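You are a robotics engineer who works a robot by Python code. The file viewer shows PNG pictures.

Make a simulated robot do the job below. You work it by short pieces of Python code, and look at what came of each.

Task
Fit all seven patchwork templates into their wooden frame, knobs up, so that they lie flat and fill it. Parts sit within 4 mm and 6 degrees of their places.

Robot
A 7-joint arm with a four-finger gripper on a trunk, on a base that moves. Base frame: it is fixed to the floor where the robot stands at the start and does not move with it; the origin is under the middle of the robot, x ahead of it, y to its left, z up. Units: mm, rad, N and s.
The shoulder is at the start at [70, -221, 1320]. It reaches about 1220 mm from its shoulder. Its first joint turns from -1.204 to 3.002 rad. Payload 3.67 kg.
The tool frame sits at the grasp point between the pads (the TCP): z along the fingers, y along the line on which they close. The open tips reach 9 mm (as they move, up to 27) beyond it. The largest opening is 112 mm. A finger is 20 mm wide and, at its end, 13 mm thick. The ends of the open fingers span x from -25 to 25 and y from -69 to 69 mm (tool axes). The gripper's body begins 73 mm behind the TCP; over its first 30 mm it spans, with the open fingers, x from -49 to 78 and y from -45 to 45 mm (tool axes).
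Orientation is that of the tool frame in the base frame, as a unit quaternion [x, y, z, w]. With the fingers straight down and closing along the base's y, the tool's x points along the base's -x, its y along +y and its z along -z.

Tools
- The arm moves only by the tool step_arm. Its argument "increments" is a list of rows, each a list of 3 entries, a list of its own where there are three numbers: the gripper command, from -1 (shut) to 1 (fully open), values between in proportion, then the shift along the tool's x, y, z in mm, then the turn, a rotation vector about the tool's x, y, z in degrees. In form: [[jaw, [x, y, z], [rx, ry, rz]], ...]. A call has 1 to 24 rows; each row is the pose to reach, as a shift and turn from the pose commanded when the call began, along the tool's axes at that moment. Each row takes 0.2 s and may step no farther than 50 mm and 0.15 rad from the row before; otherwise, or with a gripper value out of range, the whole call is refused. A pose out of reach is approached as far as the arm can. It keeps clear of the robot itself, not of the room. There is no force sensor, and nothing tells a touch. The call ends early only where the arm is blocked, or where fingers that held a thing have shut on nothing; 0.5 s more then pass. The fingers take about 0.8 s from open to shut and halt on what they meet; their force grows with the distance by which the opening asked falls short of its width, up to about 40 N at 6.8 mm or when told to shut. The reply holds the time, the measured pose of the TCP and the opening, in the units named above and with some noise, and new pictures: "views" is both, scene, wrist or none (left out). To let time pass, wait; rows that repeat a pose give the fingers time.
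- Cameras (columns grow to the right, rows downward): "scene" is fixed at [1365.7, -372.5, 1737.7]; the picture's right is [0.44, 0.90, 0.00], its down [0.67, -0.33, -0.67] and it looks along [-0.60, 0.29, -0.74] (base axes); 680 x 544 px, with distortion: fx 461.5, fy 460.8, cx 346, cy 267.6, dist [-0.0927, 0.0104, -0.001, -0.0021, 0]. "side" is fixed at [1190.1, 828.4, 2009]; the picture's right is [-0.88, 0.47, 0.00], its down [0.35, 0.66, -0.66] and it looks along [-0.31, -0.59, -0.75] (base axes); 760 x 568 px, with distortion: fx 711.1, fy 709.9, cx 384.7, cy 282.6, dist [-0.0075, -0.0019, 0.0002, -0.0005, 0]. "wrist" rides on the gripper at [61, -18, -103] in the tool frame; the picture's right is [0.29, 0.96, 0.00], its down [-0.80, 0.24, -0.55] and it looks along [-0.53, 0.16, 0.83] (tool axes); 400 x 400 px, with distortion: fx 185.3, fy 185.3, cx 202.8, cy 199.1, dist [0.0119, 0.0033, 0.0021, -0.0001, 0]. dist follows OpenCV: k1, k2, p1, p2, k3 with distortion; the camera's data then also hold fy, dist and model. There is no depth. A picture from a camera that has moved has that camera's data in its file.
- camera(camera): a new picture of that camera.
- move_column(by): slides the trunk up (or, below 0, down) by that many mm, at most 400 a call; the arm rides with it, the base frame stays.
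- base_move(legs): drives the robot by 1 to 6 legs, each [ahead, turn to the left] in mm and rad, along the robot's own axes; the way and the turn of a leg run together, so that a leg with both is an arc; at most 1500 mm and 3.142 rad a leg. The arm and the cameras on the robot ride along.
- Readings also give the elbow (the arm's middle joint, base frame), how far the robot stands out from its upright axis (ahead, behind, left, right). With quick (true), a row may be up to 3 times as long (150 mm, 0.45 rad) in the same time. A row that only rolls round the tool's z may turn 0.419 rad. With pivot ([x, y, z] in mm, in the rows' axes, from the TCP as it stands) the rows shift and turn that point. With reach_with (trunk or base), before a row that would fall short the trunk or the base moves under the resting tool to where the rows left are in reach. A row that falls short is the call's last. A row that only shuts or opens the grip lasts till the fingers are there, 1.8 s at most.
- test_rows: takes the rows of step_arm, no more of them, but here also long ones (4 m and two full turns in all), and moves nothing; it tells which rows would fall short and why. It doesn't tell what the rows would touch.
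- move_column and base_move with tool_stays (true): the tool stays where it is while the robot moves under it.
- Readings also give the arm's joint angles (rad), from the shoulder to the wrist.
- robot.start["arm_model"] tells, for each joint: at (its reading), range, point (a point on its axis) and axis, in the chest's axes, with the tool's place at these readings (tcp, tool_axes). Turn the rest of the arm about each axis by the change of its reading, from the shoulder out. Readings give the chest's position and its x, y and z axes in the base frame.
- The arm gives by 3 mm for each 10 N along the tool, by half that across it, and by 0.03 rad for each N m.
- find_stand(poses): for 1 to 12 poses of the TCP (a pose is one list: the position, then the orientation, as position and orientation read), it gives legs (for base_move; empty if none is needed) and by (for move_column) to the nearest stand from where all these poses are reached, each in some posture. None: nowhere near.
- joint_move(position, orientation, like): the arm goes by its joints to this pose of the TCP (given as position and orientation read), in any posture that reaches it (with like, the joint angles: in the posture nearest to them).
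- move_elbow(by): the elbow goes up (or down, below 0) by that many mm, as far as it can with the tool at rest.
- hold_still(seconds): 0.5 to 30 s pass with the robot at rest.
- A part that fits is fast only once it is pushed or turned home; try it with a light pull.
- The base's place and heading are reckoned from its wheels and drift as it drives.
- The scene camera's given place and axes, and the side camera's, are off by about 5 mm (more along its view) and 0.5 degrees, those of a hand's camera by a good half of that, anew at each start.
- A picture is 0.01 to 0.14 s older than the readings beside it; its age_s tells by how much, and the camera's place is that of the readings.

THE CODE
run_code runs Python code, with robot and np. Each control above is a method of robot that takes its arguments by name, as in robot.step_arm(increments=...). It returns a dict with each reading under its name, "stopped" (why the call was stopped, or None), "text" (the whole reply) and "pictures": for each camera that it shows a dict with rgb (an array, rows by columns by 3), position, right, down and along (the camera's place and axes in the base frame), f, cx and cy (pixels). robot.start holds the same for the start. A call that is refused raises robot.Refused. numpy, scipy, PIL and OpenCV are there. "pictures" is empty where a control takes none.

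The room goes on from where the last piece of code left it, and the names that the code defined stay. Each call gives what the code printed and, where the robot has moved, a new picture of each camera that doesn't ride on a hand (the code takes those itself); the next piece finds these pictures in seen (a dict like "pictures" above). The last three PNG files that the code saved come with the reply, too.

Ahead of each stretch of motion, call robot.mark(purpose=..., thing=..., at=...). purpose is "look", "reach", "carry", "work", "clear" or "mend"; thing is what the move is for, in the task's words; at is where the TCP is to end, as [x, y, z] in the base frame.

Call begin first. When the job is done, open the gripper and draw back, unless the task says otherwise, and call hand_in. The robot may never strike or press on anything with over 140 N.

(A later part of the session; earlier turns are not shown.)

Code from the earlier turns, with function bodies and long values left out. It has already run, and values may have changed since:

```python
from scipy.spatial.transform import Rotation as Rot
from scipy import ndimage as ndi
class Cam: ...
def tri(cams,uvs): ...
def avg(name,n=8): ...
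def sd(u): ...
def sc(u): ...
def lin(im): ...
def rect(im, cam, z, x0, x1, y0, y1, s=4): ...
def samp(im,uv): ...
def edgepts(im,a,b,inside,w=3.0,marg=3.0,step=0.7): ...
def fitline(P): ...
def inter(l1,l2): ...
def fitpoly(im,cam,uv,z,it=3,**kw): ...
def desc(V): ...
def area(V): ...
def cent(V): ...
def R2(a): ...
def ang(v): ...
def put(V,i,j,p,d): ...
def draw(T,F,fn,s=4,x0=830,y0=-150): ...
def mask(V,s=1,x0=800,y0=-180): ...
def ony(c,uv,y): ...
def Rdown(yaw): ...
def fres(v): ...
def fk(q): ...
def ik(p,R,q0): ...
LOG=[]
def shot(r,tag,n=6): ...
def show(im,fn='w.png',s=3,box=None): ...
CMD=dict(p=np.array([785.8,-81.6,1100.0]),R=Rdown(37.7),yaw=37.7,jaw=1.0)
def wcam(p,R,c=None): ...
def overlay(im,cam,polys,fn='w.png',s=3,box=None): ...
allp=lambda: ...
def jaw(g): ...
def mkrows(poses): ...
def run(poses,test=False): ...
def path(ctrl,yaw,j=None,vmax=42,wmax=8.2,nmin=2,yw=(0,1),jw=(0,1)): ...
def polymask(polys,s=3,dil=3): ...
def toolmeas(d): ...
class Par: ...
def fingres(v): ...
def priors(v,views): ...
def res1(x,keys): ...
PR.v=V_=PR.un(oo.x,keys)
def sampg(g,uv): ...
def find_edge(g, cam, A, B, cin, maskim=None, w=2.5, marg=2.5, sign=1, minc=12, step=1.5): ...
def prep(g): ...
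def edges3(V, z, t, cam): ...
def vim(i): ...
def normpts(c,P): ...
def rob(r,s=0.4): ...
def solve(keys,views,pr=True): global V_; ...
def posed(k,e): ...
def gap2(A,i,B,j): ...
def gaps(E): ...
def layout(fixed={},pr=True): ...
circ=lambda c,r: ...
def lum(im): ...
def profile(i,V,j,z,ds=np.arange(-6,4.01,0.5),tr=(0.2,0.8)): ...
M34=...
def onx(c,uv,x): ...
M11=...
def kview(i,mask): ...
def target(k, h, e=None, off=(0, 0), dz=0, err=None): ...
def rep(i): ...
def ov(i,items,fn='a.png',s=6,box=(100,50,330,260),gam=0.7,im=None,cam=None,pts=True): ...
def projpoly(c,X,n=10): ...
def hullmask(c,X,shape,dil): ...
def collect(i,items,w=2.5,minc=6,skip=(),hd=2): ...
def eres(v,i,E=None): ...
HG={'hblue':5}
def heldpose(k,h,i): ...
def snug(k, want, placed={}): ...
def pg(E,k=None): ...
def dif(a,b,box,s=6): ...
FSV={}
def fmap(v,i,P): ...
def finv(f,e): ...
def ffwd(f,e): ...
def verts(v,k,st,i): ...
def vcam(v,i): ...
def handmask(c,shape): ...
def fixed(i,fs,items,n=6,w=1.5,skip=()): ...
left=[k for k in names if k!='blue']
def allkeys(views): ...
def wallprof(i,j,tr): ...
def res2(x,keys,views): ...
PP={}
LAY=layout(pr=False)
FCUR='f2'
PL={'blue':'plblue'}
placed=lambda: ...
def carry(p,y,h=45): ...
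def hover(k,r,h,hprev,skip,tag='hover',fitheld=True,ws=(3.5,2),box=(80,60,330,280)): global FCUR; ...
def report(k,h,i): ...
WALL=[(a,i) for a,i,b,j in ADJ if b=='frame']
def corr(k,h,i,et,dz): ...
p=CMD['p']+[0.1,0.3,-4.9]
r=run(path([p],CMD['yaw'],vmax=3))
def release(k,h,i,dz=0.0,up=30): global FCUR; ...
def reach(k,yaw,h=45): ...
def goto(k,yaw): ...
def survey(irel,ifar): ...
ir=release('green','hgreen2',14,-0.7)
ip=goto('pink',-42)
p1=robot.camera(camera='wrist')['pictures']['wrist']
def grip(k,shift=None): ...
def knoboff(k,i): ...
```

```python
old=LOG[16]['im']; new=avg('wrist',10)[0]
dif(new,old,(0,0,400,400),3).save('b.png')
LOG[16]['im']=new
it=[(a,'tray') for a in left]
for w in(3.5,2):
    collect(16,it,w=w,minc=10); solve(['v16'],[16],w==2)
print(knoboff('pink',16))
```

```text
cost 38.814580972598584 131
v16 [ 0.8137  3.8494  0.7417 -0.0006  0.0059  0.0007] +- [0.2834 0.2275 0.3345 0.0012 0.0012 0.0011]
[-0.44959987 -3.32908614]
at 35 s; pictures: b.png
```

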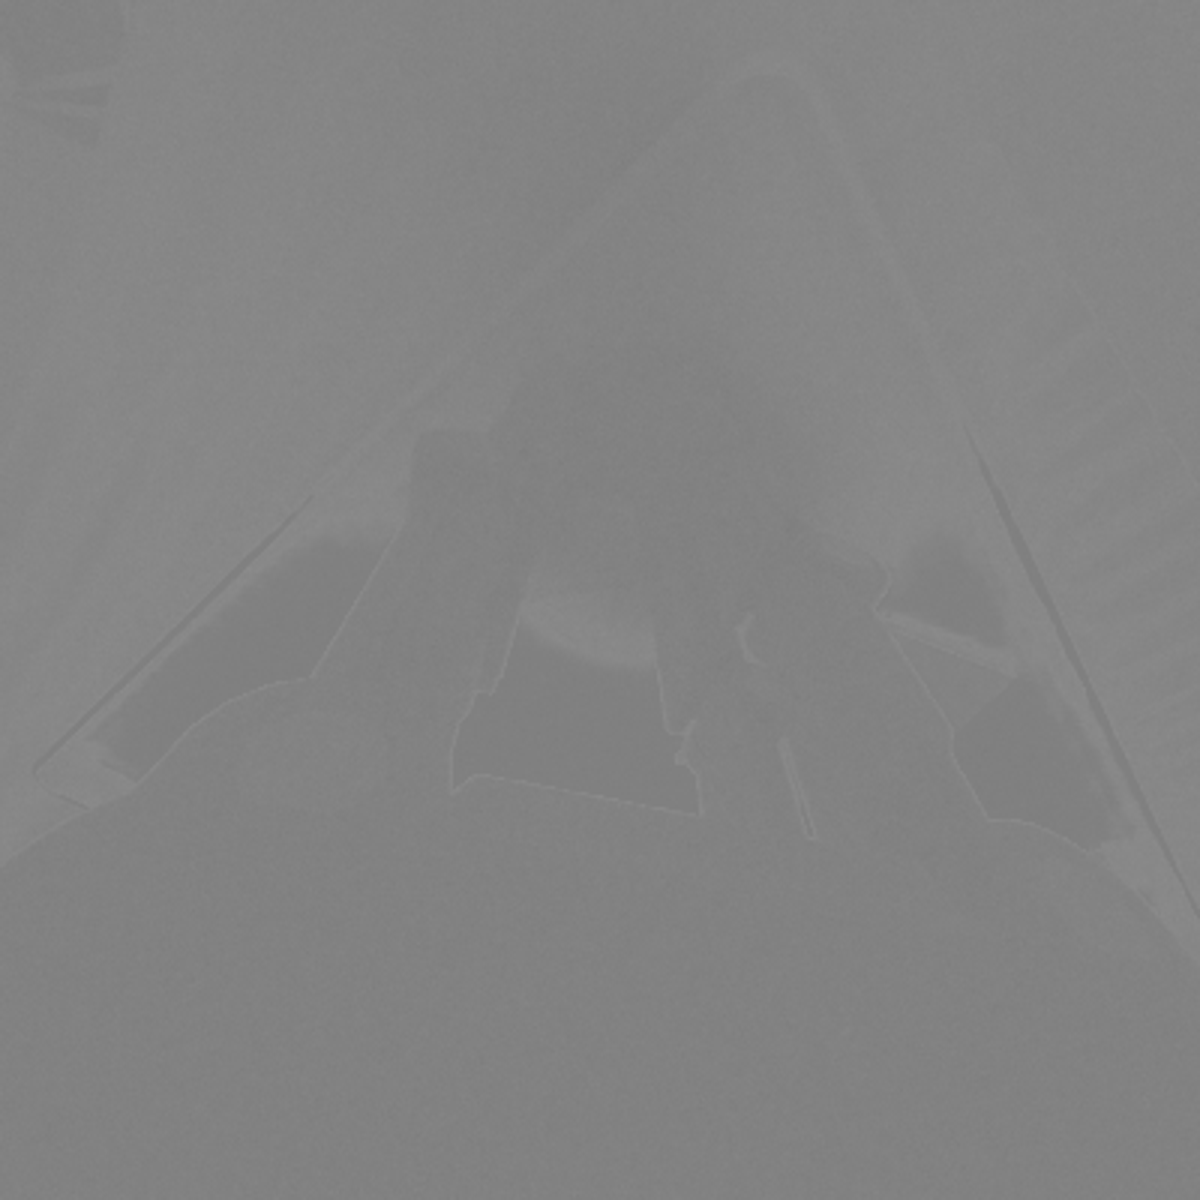

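```python
i=grip('pink',np.array([-0.5,-3.3,-0.3]))
```

```text
t 35.6 pos [640.8, 335.8, 920.9] cmd [639.7 334.3 919. ] -42 gap 10.7 rot err [-0.02  0.26 -0.2 ] j [2.21, -0.274, 0.014, 1.922, 0.522, -0.312, 1.124] chest [47.4, 15.7, 1319.4]
cost 44.03358325667909 206
v17 [ 0.1911  3.6355  1.1249 -0.0009  0.0057 -0.0012] +- [0.2404 0.1865 0.2061 0.0012 0.0011 0.0013]
hpink [  1.8048   0.3689 -33.4182   0.0047  -0.0023   0.7034] +- [0.0801 0.0781 0.1953 0.0034 0.005  0.0031]
17 [('pi', 0, 0, 17, -0.04, 0.05), ('pi', 1, 1, 37, 0.02, 0.29), ('pi', 2, 0, 9, 0.0, 0.16), ('ye', 0, 1, 9, 0.13, 0.06), ('ye', 1, 1, 26, -0.09, 0.09), ('ye', 2, 0, 27, 0.07, 0.13)]
turn in grip -1.6955531156273338
at 36 s; pictures: scene, side, a.png
```

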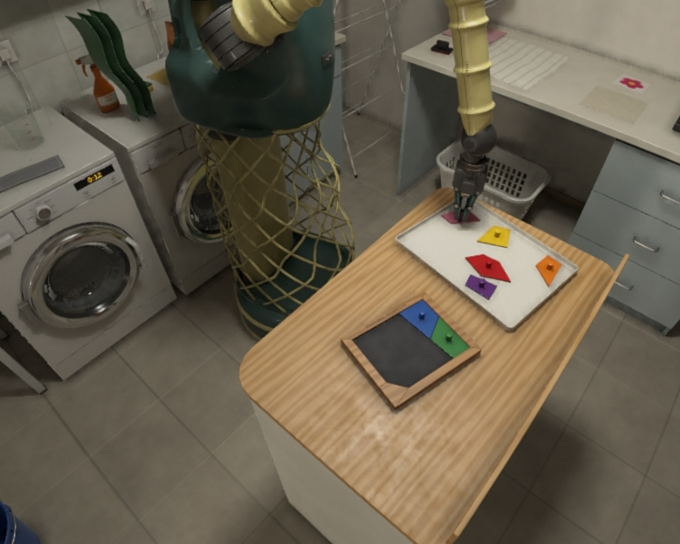

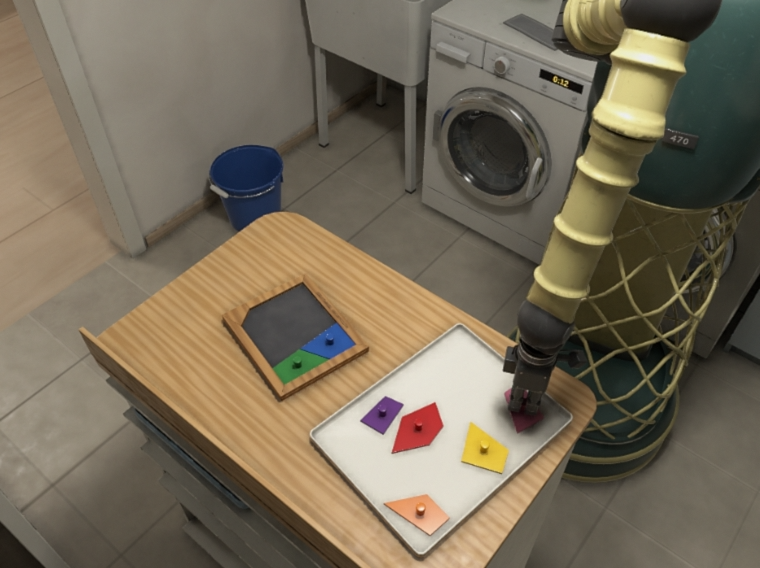

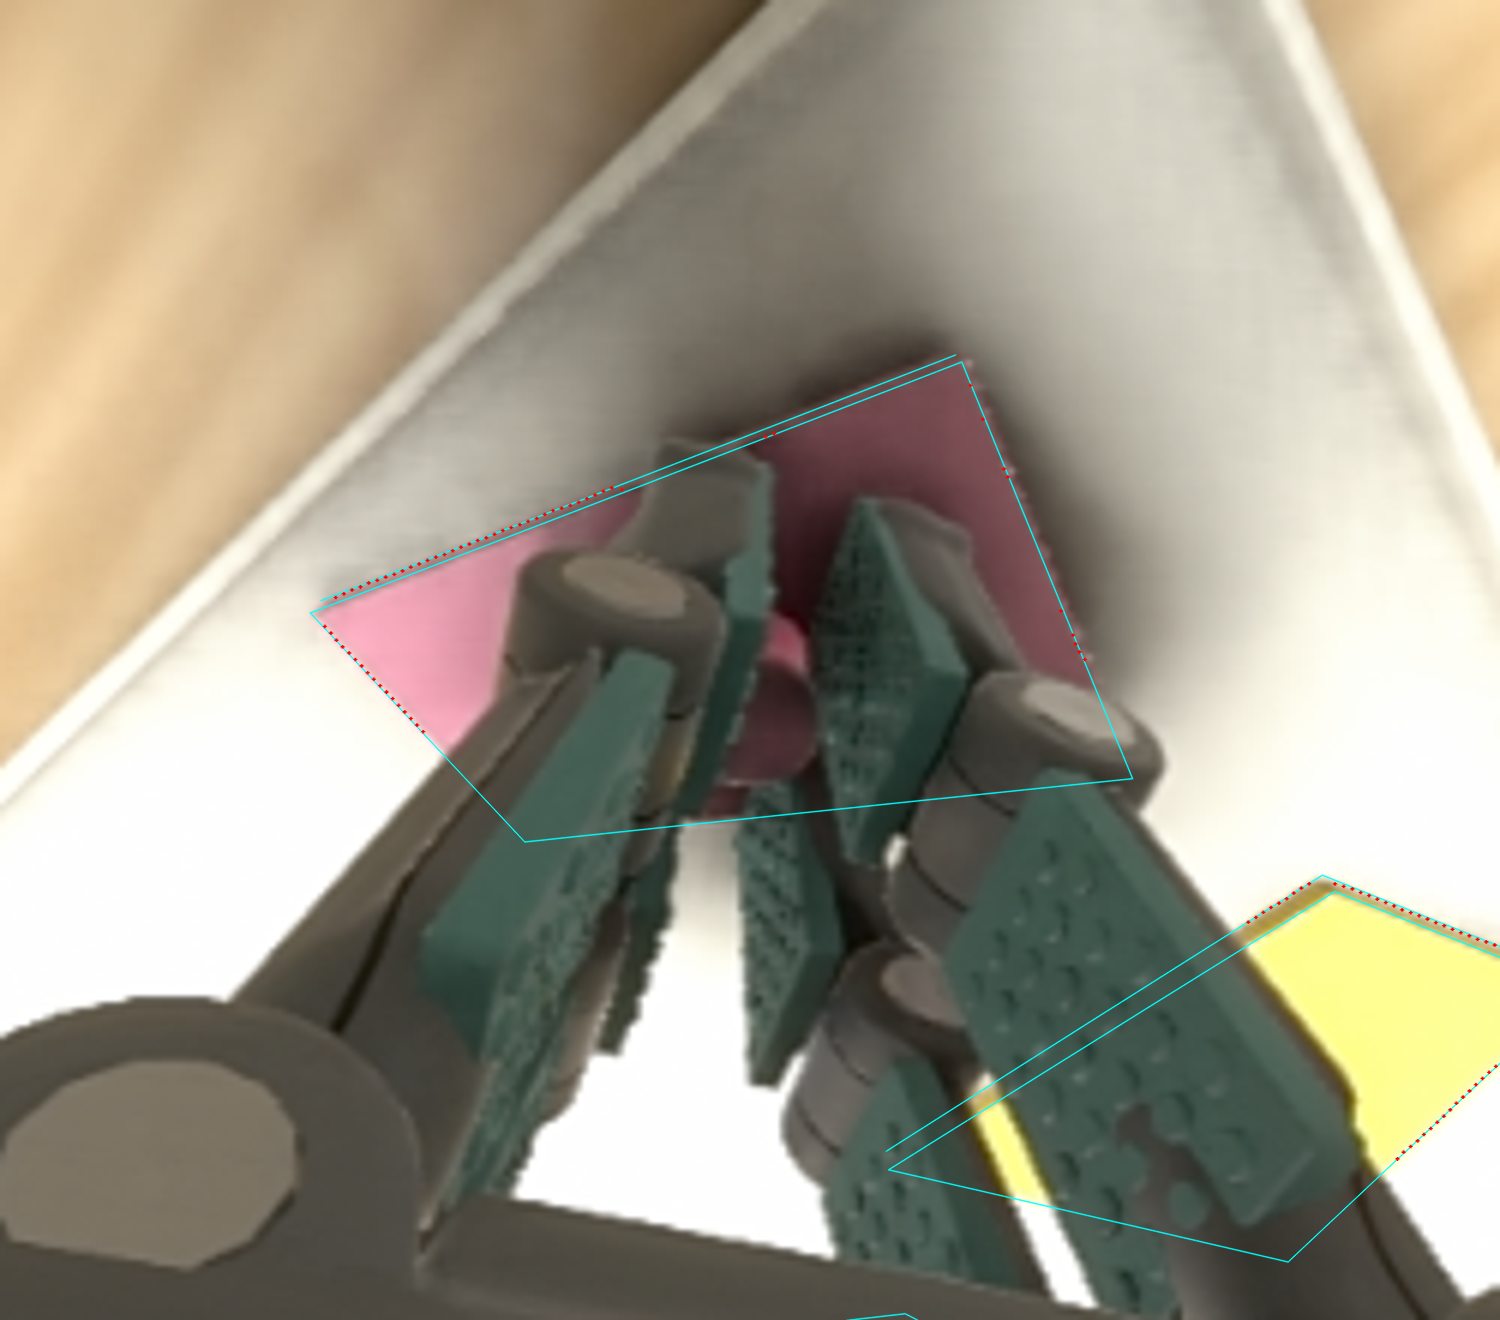

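```python
def bring(k,want,dz,err=(0.3,0.8,0,0,0,0),h=45):
    e=snug(k,want,placed())
    p,y=target(k,'h'+k,ffwd(V_[FCUR],e),dz=dz,err=np.array(err,float)); y=CMD['yaw']+(y-CMD['yaw']+180)%360-180
    ps_=carry(p,y,h); print(p,y,len(ps_)); t=run(ps_,True)['text']; assert 'every row' in t,t
    robot.mark(purpose='carry',thing=k+' patchwork template',at=[float(a) for a in target(k,'h'+k,ffwd(V_[FCUR],LAY[k]))[0].round(1)])
    return run(ps_)
r=bring('pink',{('frame',0):4,('blue',3):5.5},2.0)
psk=lambda:[w for w in WALL if w[0] in PL]
i,it=hover('pink',r,'hpink2','hpink',psk(),ws=(4.5,3,1.5))
```

```text
[891.97378791 -26.9032928  930.86449199] -29.554572755761455 17
t 39.6 pos [892.3, -25.7, 930.0] cmd [892.  -26.9 930.9] -29.55 gap 10.7 rot err [0.03 0.11 0.01] j [2.225, 0.38, -0.344, 1.791, 0.145, -0.386, 0.534] chest [47.9, 15.2, 1319.5]
cost 42.33526295346309 727
v18 [ 0.4114  0.5214 -0.0618  0.0005  0.0017 -0.0008] +- [0.0678 0.0805 0.0675 0.0008 0.0009 0.0007]
hpink2 [  1.5257   0.5846 -33.2613   0.0008  -0.0033   0.7046] +- [0.0608 0.0654 0.1238 0.0035 0.0039 0.0021]
frame [-1.2412  2.4946 -0.0001]
18 [('pi', 0, 2, 17, 0.09, 0.13), ('pi', 1, 2, 57, -0.01, 0.08), ('pi', 2, 2, 36, 0.09, 0.11), ('fr', 0, 1, 188, -0.18, 0.27), ('fr', 1, 0, 120, 0.2, 0.21), ('fr', 2, 0, 24, 0.12, 0.1), ('fr', 4, 0, 37, 0.03, 0.08), ('bl', 2, 2, 58, -0.15, 0.06), ('bl', 3, 2, 53, -0.01, 0.15), ('gr', 3, 2, 58, 0.27, 0.04)]
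held in frame [895.19 -29.11] 10.78 dz [2.14 2.08 2.03 2.12]
   ('pink', 1, 'frame', 0) [3.96 4.02]
   ('pink', 2, 'blue', 3) [5.5  5.39]
at 40 s; pictures: scene, side, a.png, b.png
```

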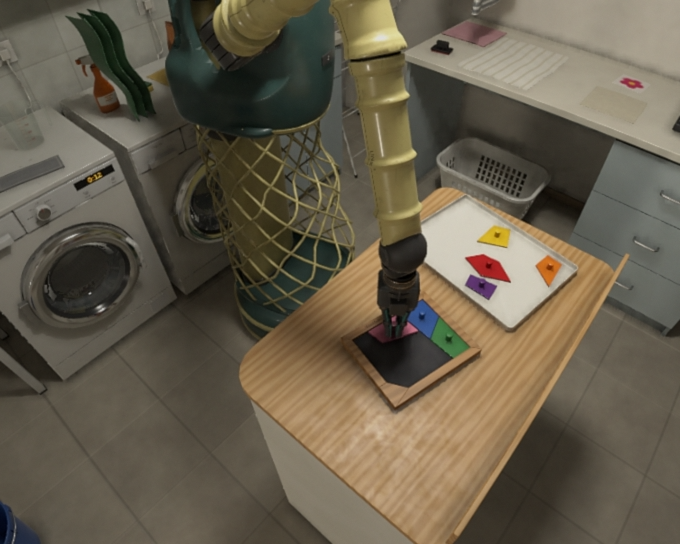

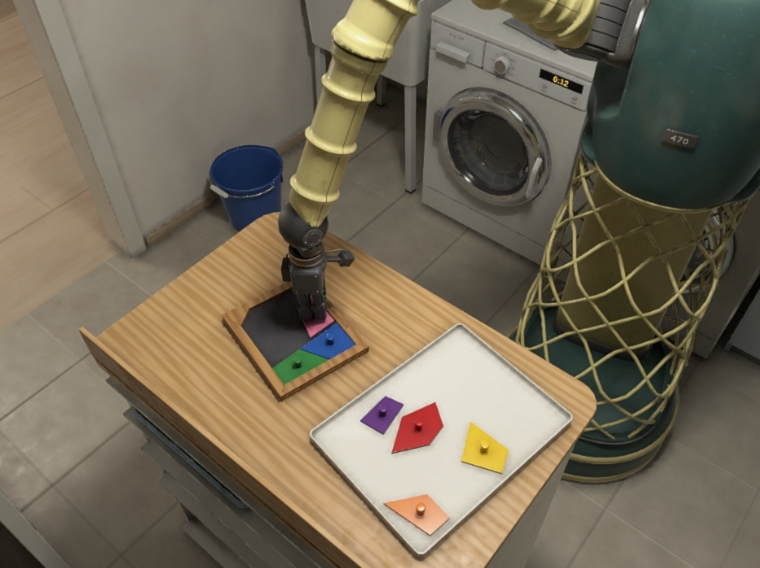

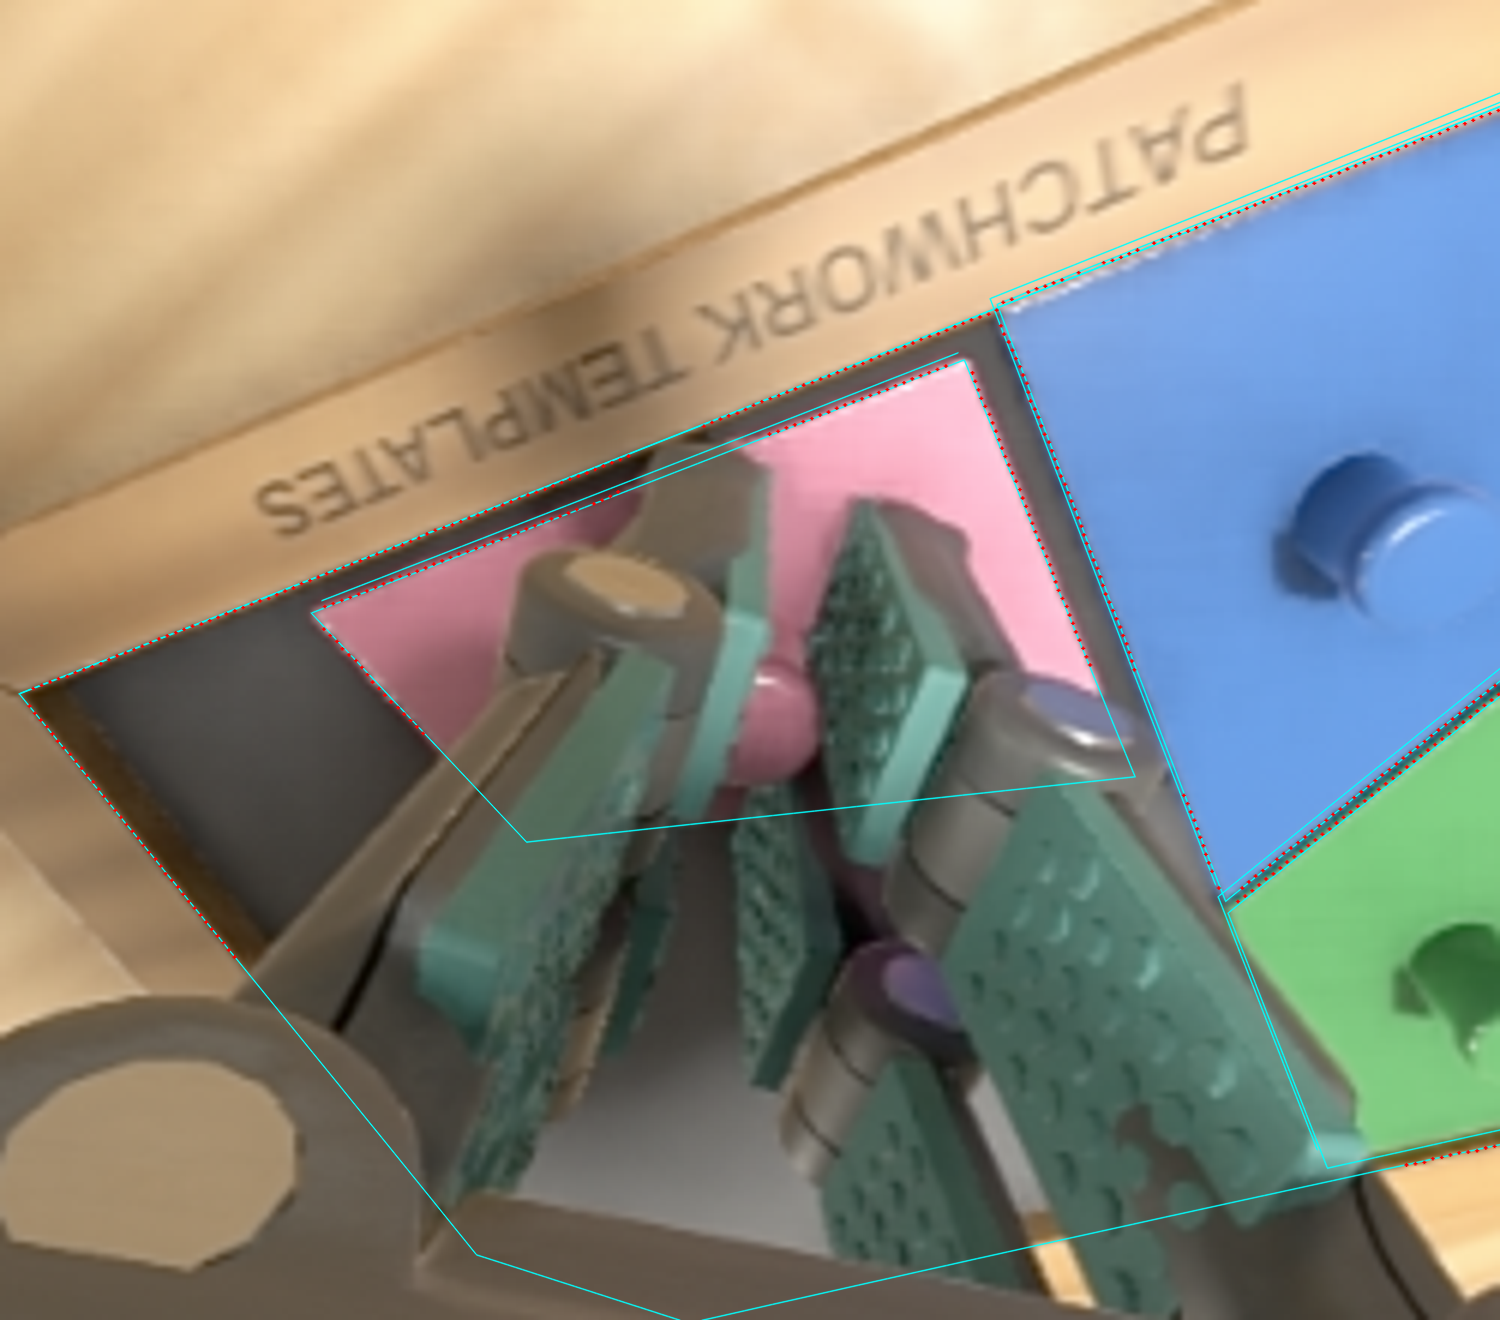

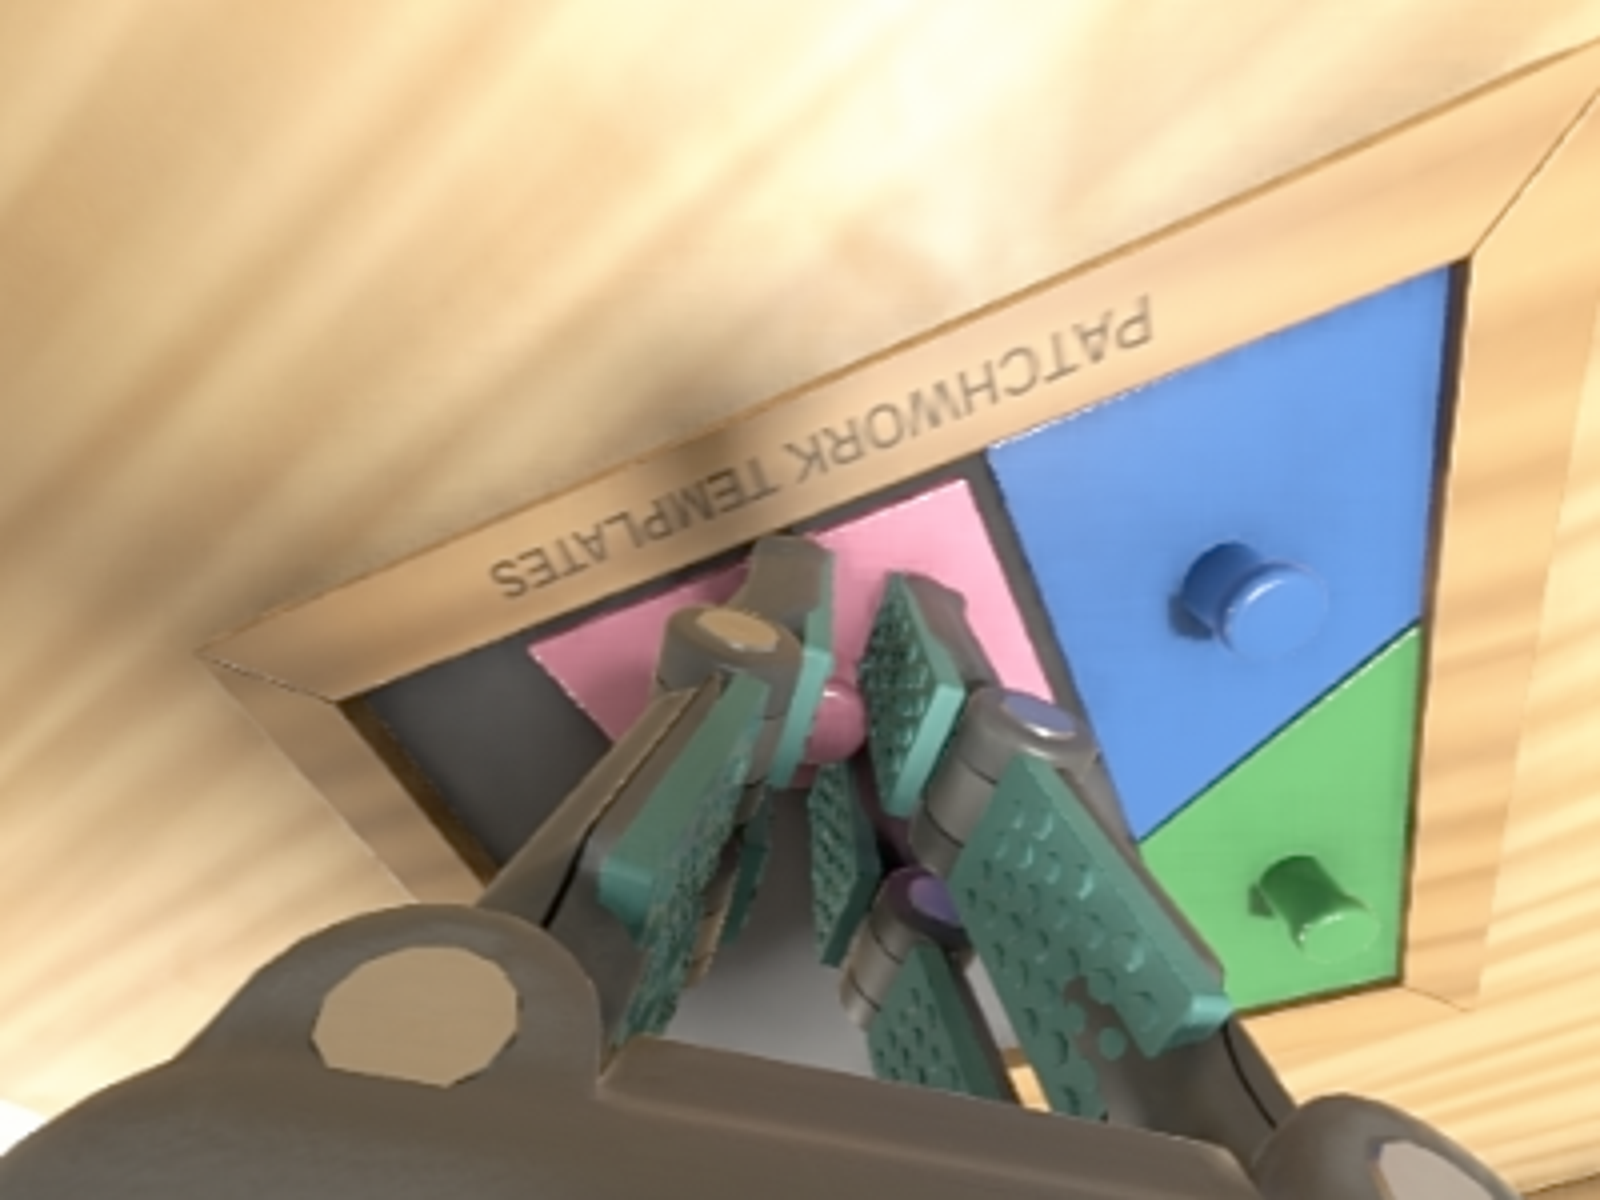

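```python
et=snug('pink',{('frame',0):-0.9,('blue',3):-0.7},placed())
p,y=corr('pink','hpink2',i,et,0.4); print(p-CMD['p'],y-CMD['yaw'])
r=run(path([p],y,vmax=3.5))
i,it=hover('pink',r,'hpink2','hpink2',psk()+[('pink',1),('pink',2)],tag='set',fitheld=False,ws=(3,1.5))
```

```text
[-5.60676028  4.79605125 -1.69388887] -0.0061915258440095045
t 40.6 pos [888.5, -22.5, 930.0] cmd [886.4 -22.1 929.2] -29.56 gap 10.7 rot err [-0.03 -0.11 -0.1 ] j [2.225, 0.374, -0.339, 1.805, 0.148, -0.37, 0.539] chest [46.9, 14.7, 1319.8]
cost 48.15895725399117 478
v19 [ 1.6547  0.4862 -0.178   0.001  -0.0023 -0.0013] +- [0.0746 0.1269 0.0687 0.0011 0.0009 0.0007]
frame [-1.4481  2.5303 -0.0003]
19 [('pi', 0, 2, 17, 0.09, 0.13), ('fr', 0, 1, 114, -0.13, 0.48), ('fr', 1, 0, 116, 0.21, 0.2), ('fr', 2, 0, 20, 0.08, 0.1), ('fr', 4, 0, 34, 0.07, 0.09), ('bl', 2, 2, 53, -0.13, 0.12), ('gr', 3, 2, 51, 0.26, 0.05)]
held in frame [891.16 -24.38] 10.75 dz [0.4  0.18 0.13 0.46]
   ('pink', 1, 'frame', 0) [0.61 0.71]
   ('pink', 2, 'blue', 3) [-0.16 -0.25]
at 41 s; pictures: scene, side, a.png, b.png
```

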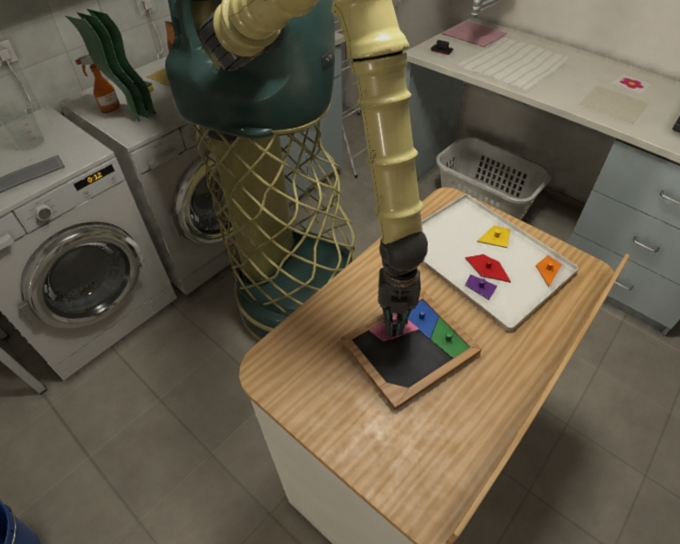

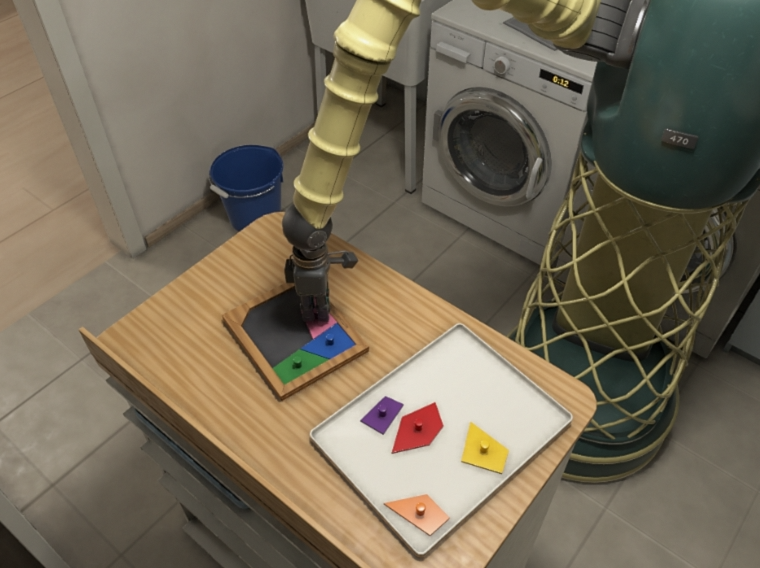

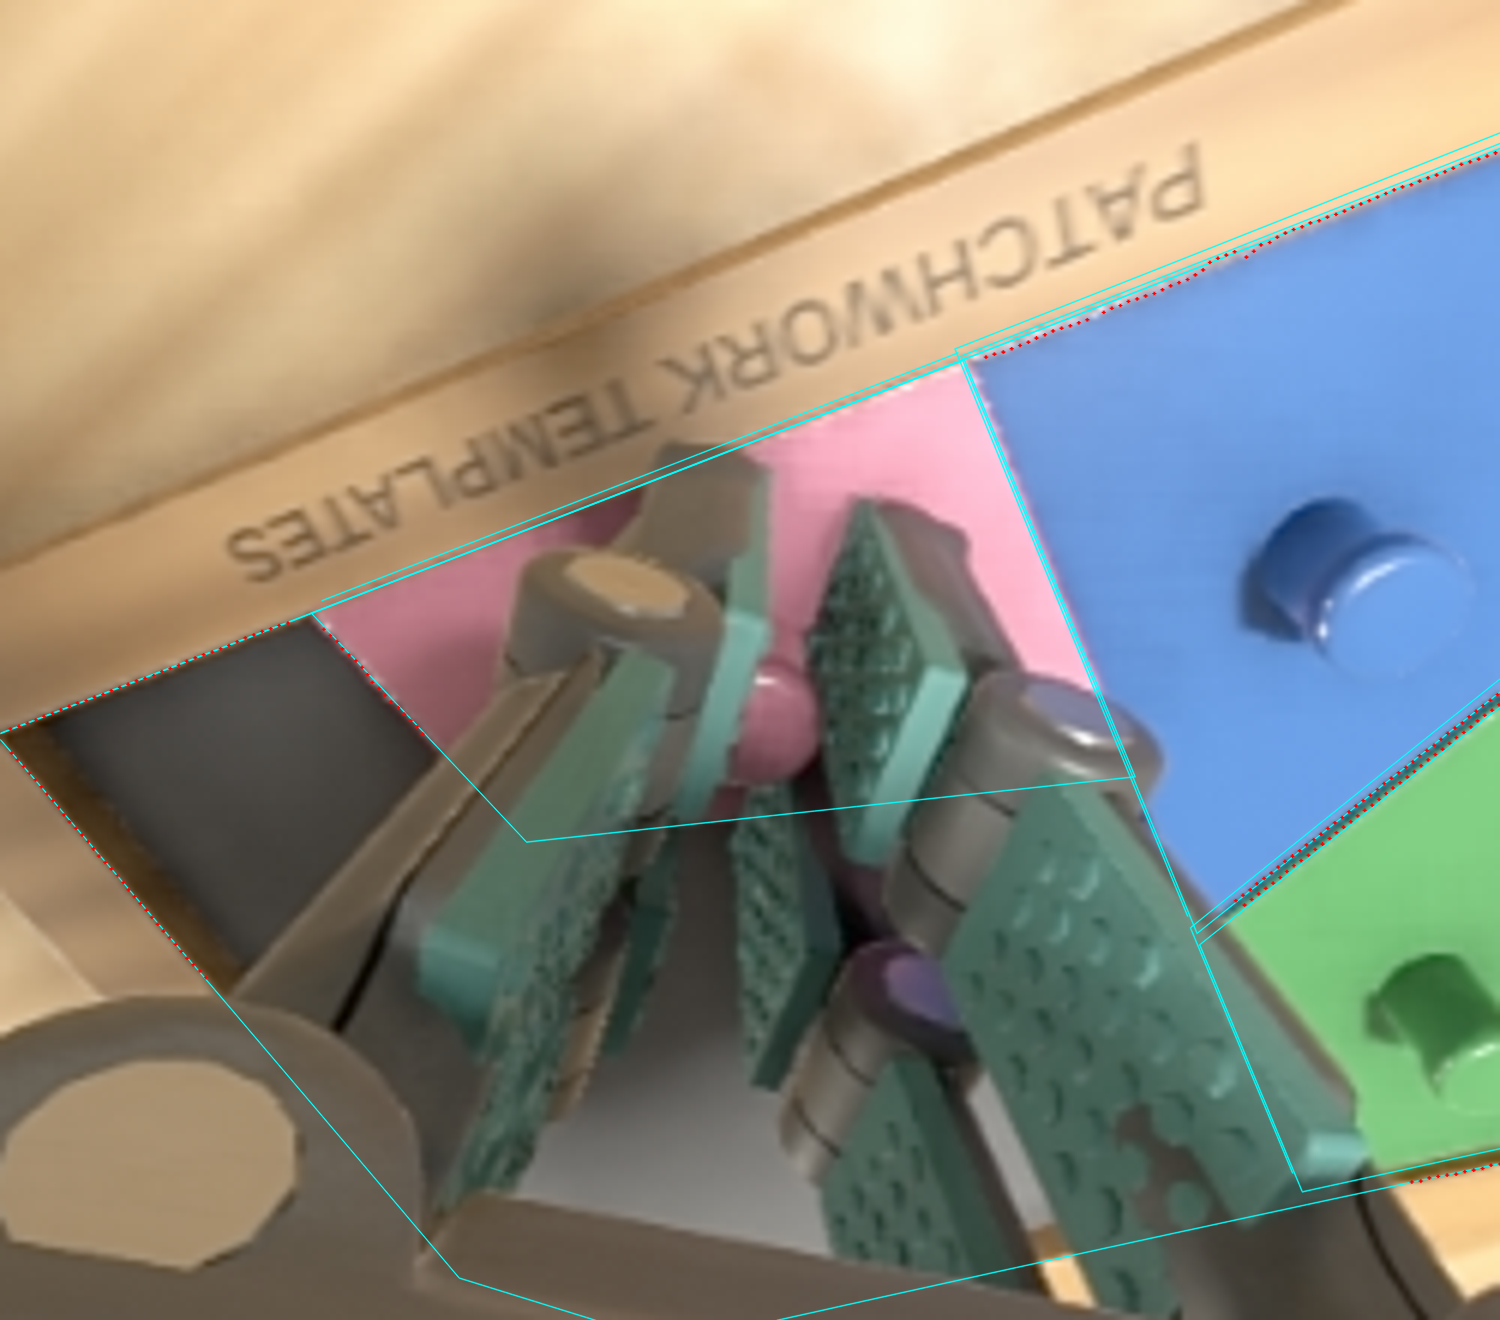

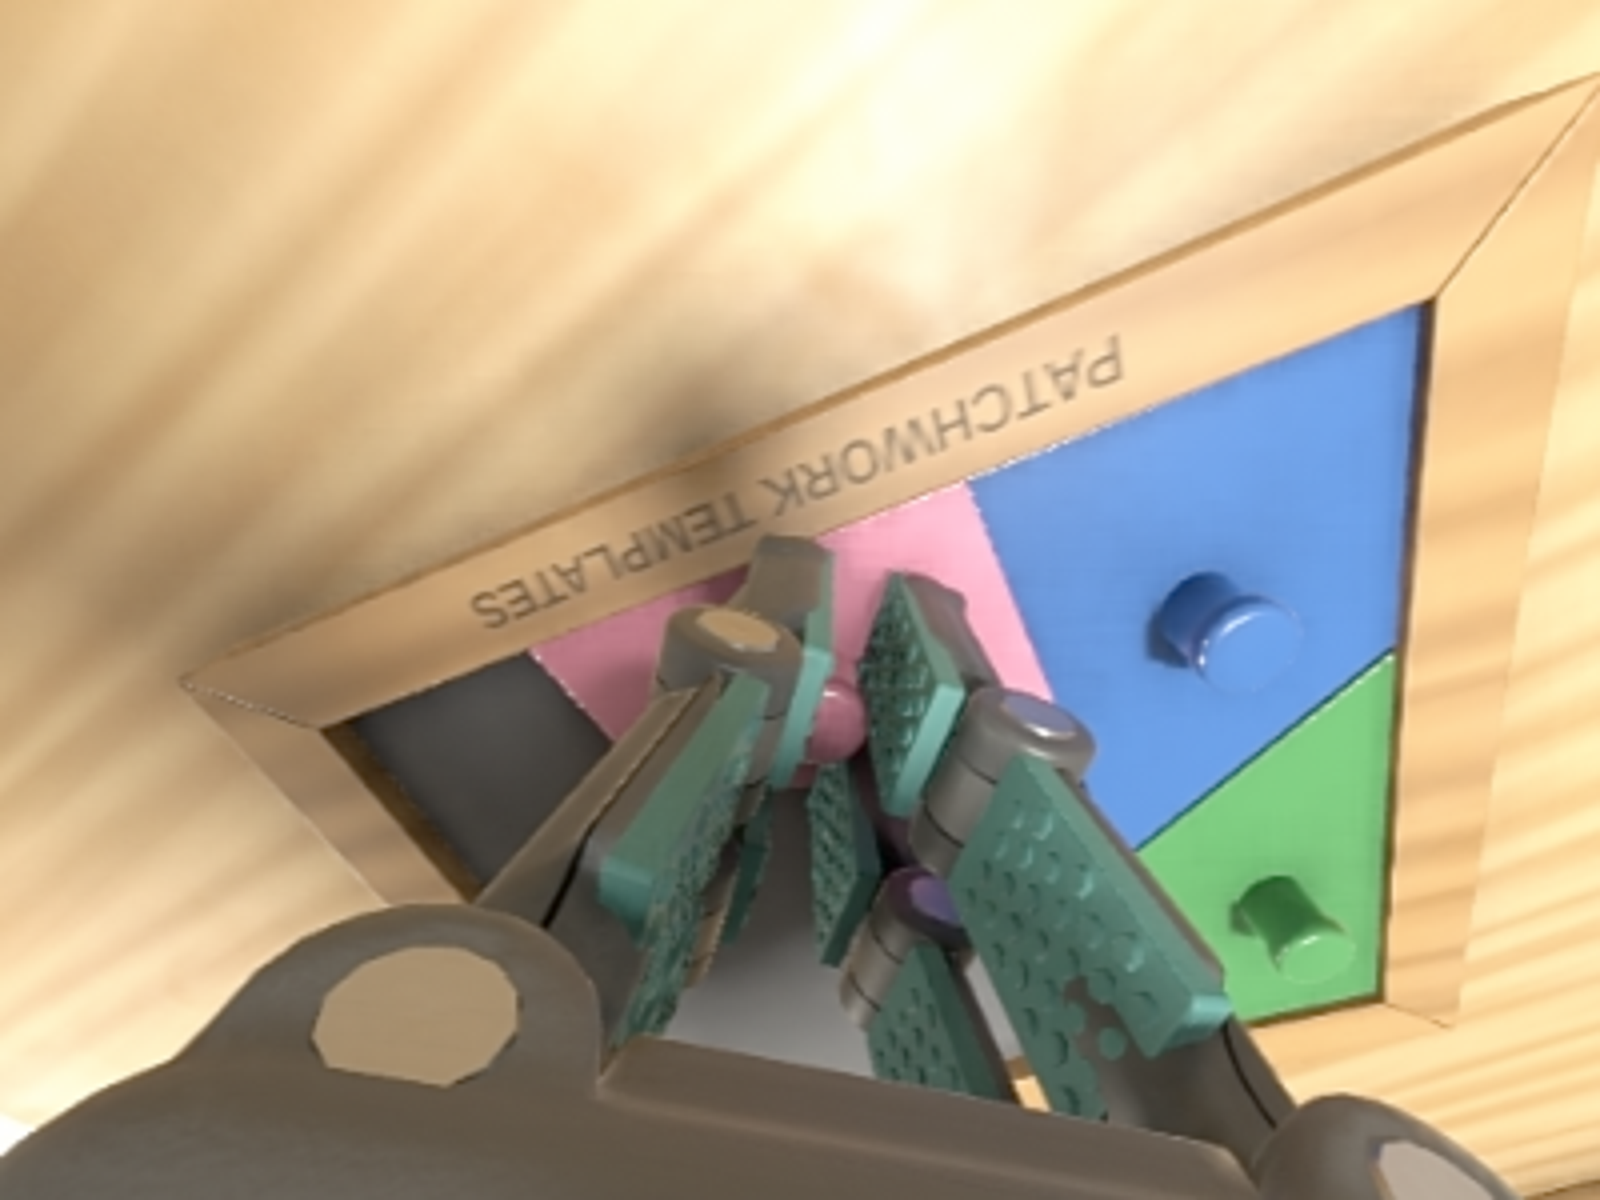

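```python
ir=release('pink','hpink2',i)
ip=goto('purple',-30)
fv=survey(ir,ip); print(knoboff('purple',ip))
```

```text
t 42.3 pos [885.8, -21.9, 958.9] cmd [886.4 -22.1 959.2] -29.56 gap 33.7 rot err [-0.06 -0.22 -0.1 ] j [2.281, 0.361, -0.356, 1.827, 0.12, -0.398, 0.564] chest [45.9, 15.6, 1320.6]
t 44.7 pos [871.3, 233.9, 919.5] cmd [871.6 232.  919.3] -30 gap 33.7 rot err [ 0.11 -0.03 -0.02] j [2.089, 0.04, -0.171, 1.611, 0.274, -0.497, 0.819] chest [47.9, 16.4, 1319.7]
cost 49.13367729716825 410
v21 [-0.8537  2.8355 -0.4462  0.0006 -0.0025 -0.0016] +- [0.0643 0.0462 0.0851 0.0008 0.0009 0.0006]
21 [('re', 0, 1, 68, 0.17, 0.18), ('re', 2, 0, 44, 0.04, 0.08), ('re', 3, 0, 74, 0.11, 0.29), ('re', 4, 0, 59, -0.17, 0.06), ('or', 0, 1, 12, 0.07, 0.04), ('or', 3, 0, 4, 0.18, 0.18), ('pu', 0, 1, 11, -0.07, 0.08), ('pu', 1, 1, 39, -0.26, 0.17), ('pu', 2, 0, 7, -0.04, 0.06), ('pu', 3, 0, 19, -0.09, 0.06)]
cost 42.39983224425384 464
v20 [-0.3602  1.3183 -0.3877  0.0003 -0.0052 -0.0029] +- [0.1042 0.1482 0.0971 0.0011 0.0008 0.0008]
plblue [892.983   46.1092  -1.2867] +- [0.2151 0.2412 0.0037]
plgreen [970.0289  66.4514  -2.5718] +- [0.4275 0.4818 0.0065]
plpink [890.1487 -24.8465   0.1819] +- [0.1263 0.1189 0.0052]
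frame [-2.1143  2.4937 -0.0026]
20 [('fr', 0, 1, 100, -0.22, 0.53), ('fr', 1, 0, 101, 0.07, 0.1), ('fr', 2, 0, 29, 0.02, 0.09), ('fr', 3, 0, 17, -0.13, 0.06), ('fr', 4, 0, 27, 0.11, 0.08), ('bl', 2, 2, 30, -0.03, 0.08), ('gr', 3, 2, 29, -0.01, 0.04), ('pi', 2, 2, 23, -0.02, 0.13), ('pi', 3, 2, 26, -0.03, 0.14)]
   ('pink', 1, 'frame', 0) [-0.75 -0.16]
   ('blue', 0, 'frame', 0) [0.18 0.12]
   ('blue', 1, 'frame', 1) [0.46 0.3 ]
   ('green', 0, 'frame', 1) [ 0.35 -0.06]
   ('green', 1, 'frame', 2) [ 0.11 -0.05]
   ('blue', 2, 'green', 3) [2.05 1.92]
   ('pink', 2, 'blue', 3) [-0.26  0.05]
[ 0.91466184 -2.40224815]
at 45 s; pictures: scene, side, c.png, a.png, b.png
```

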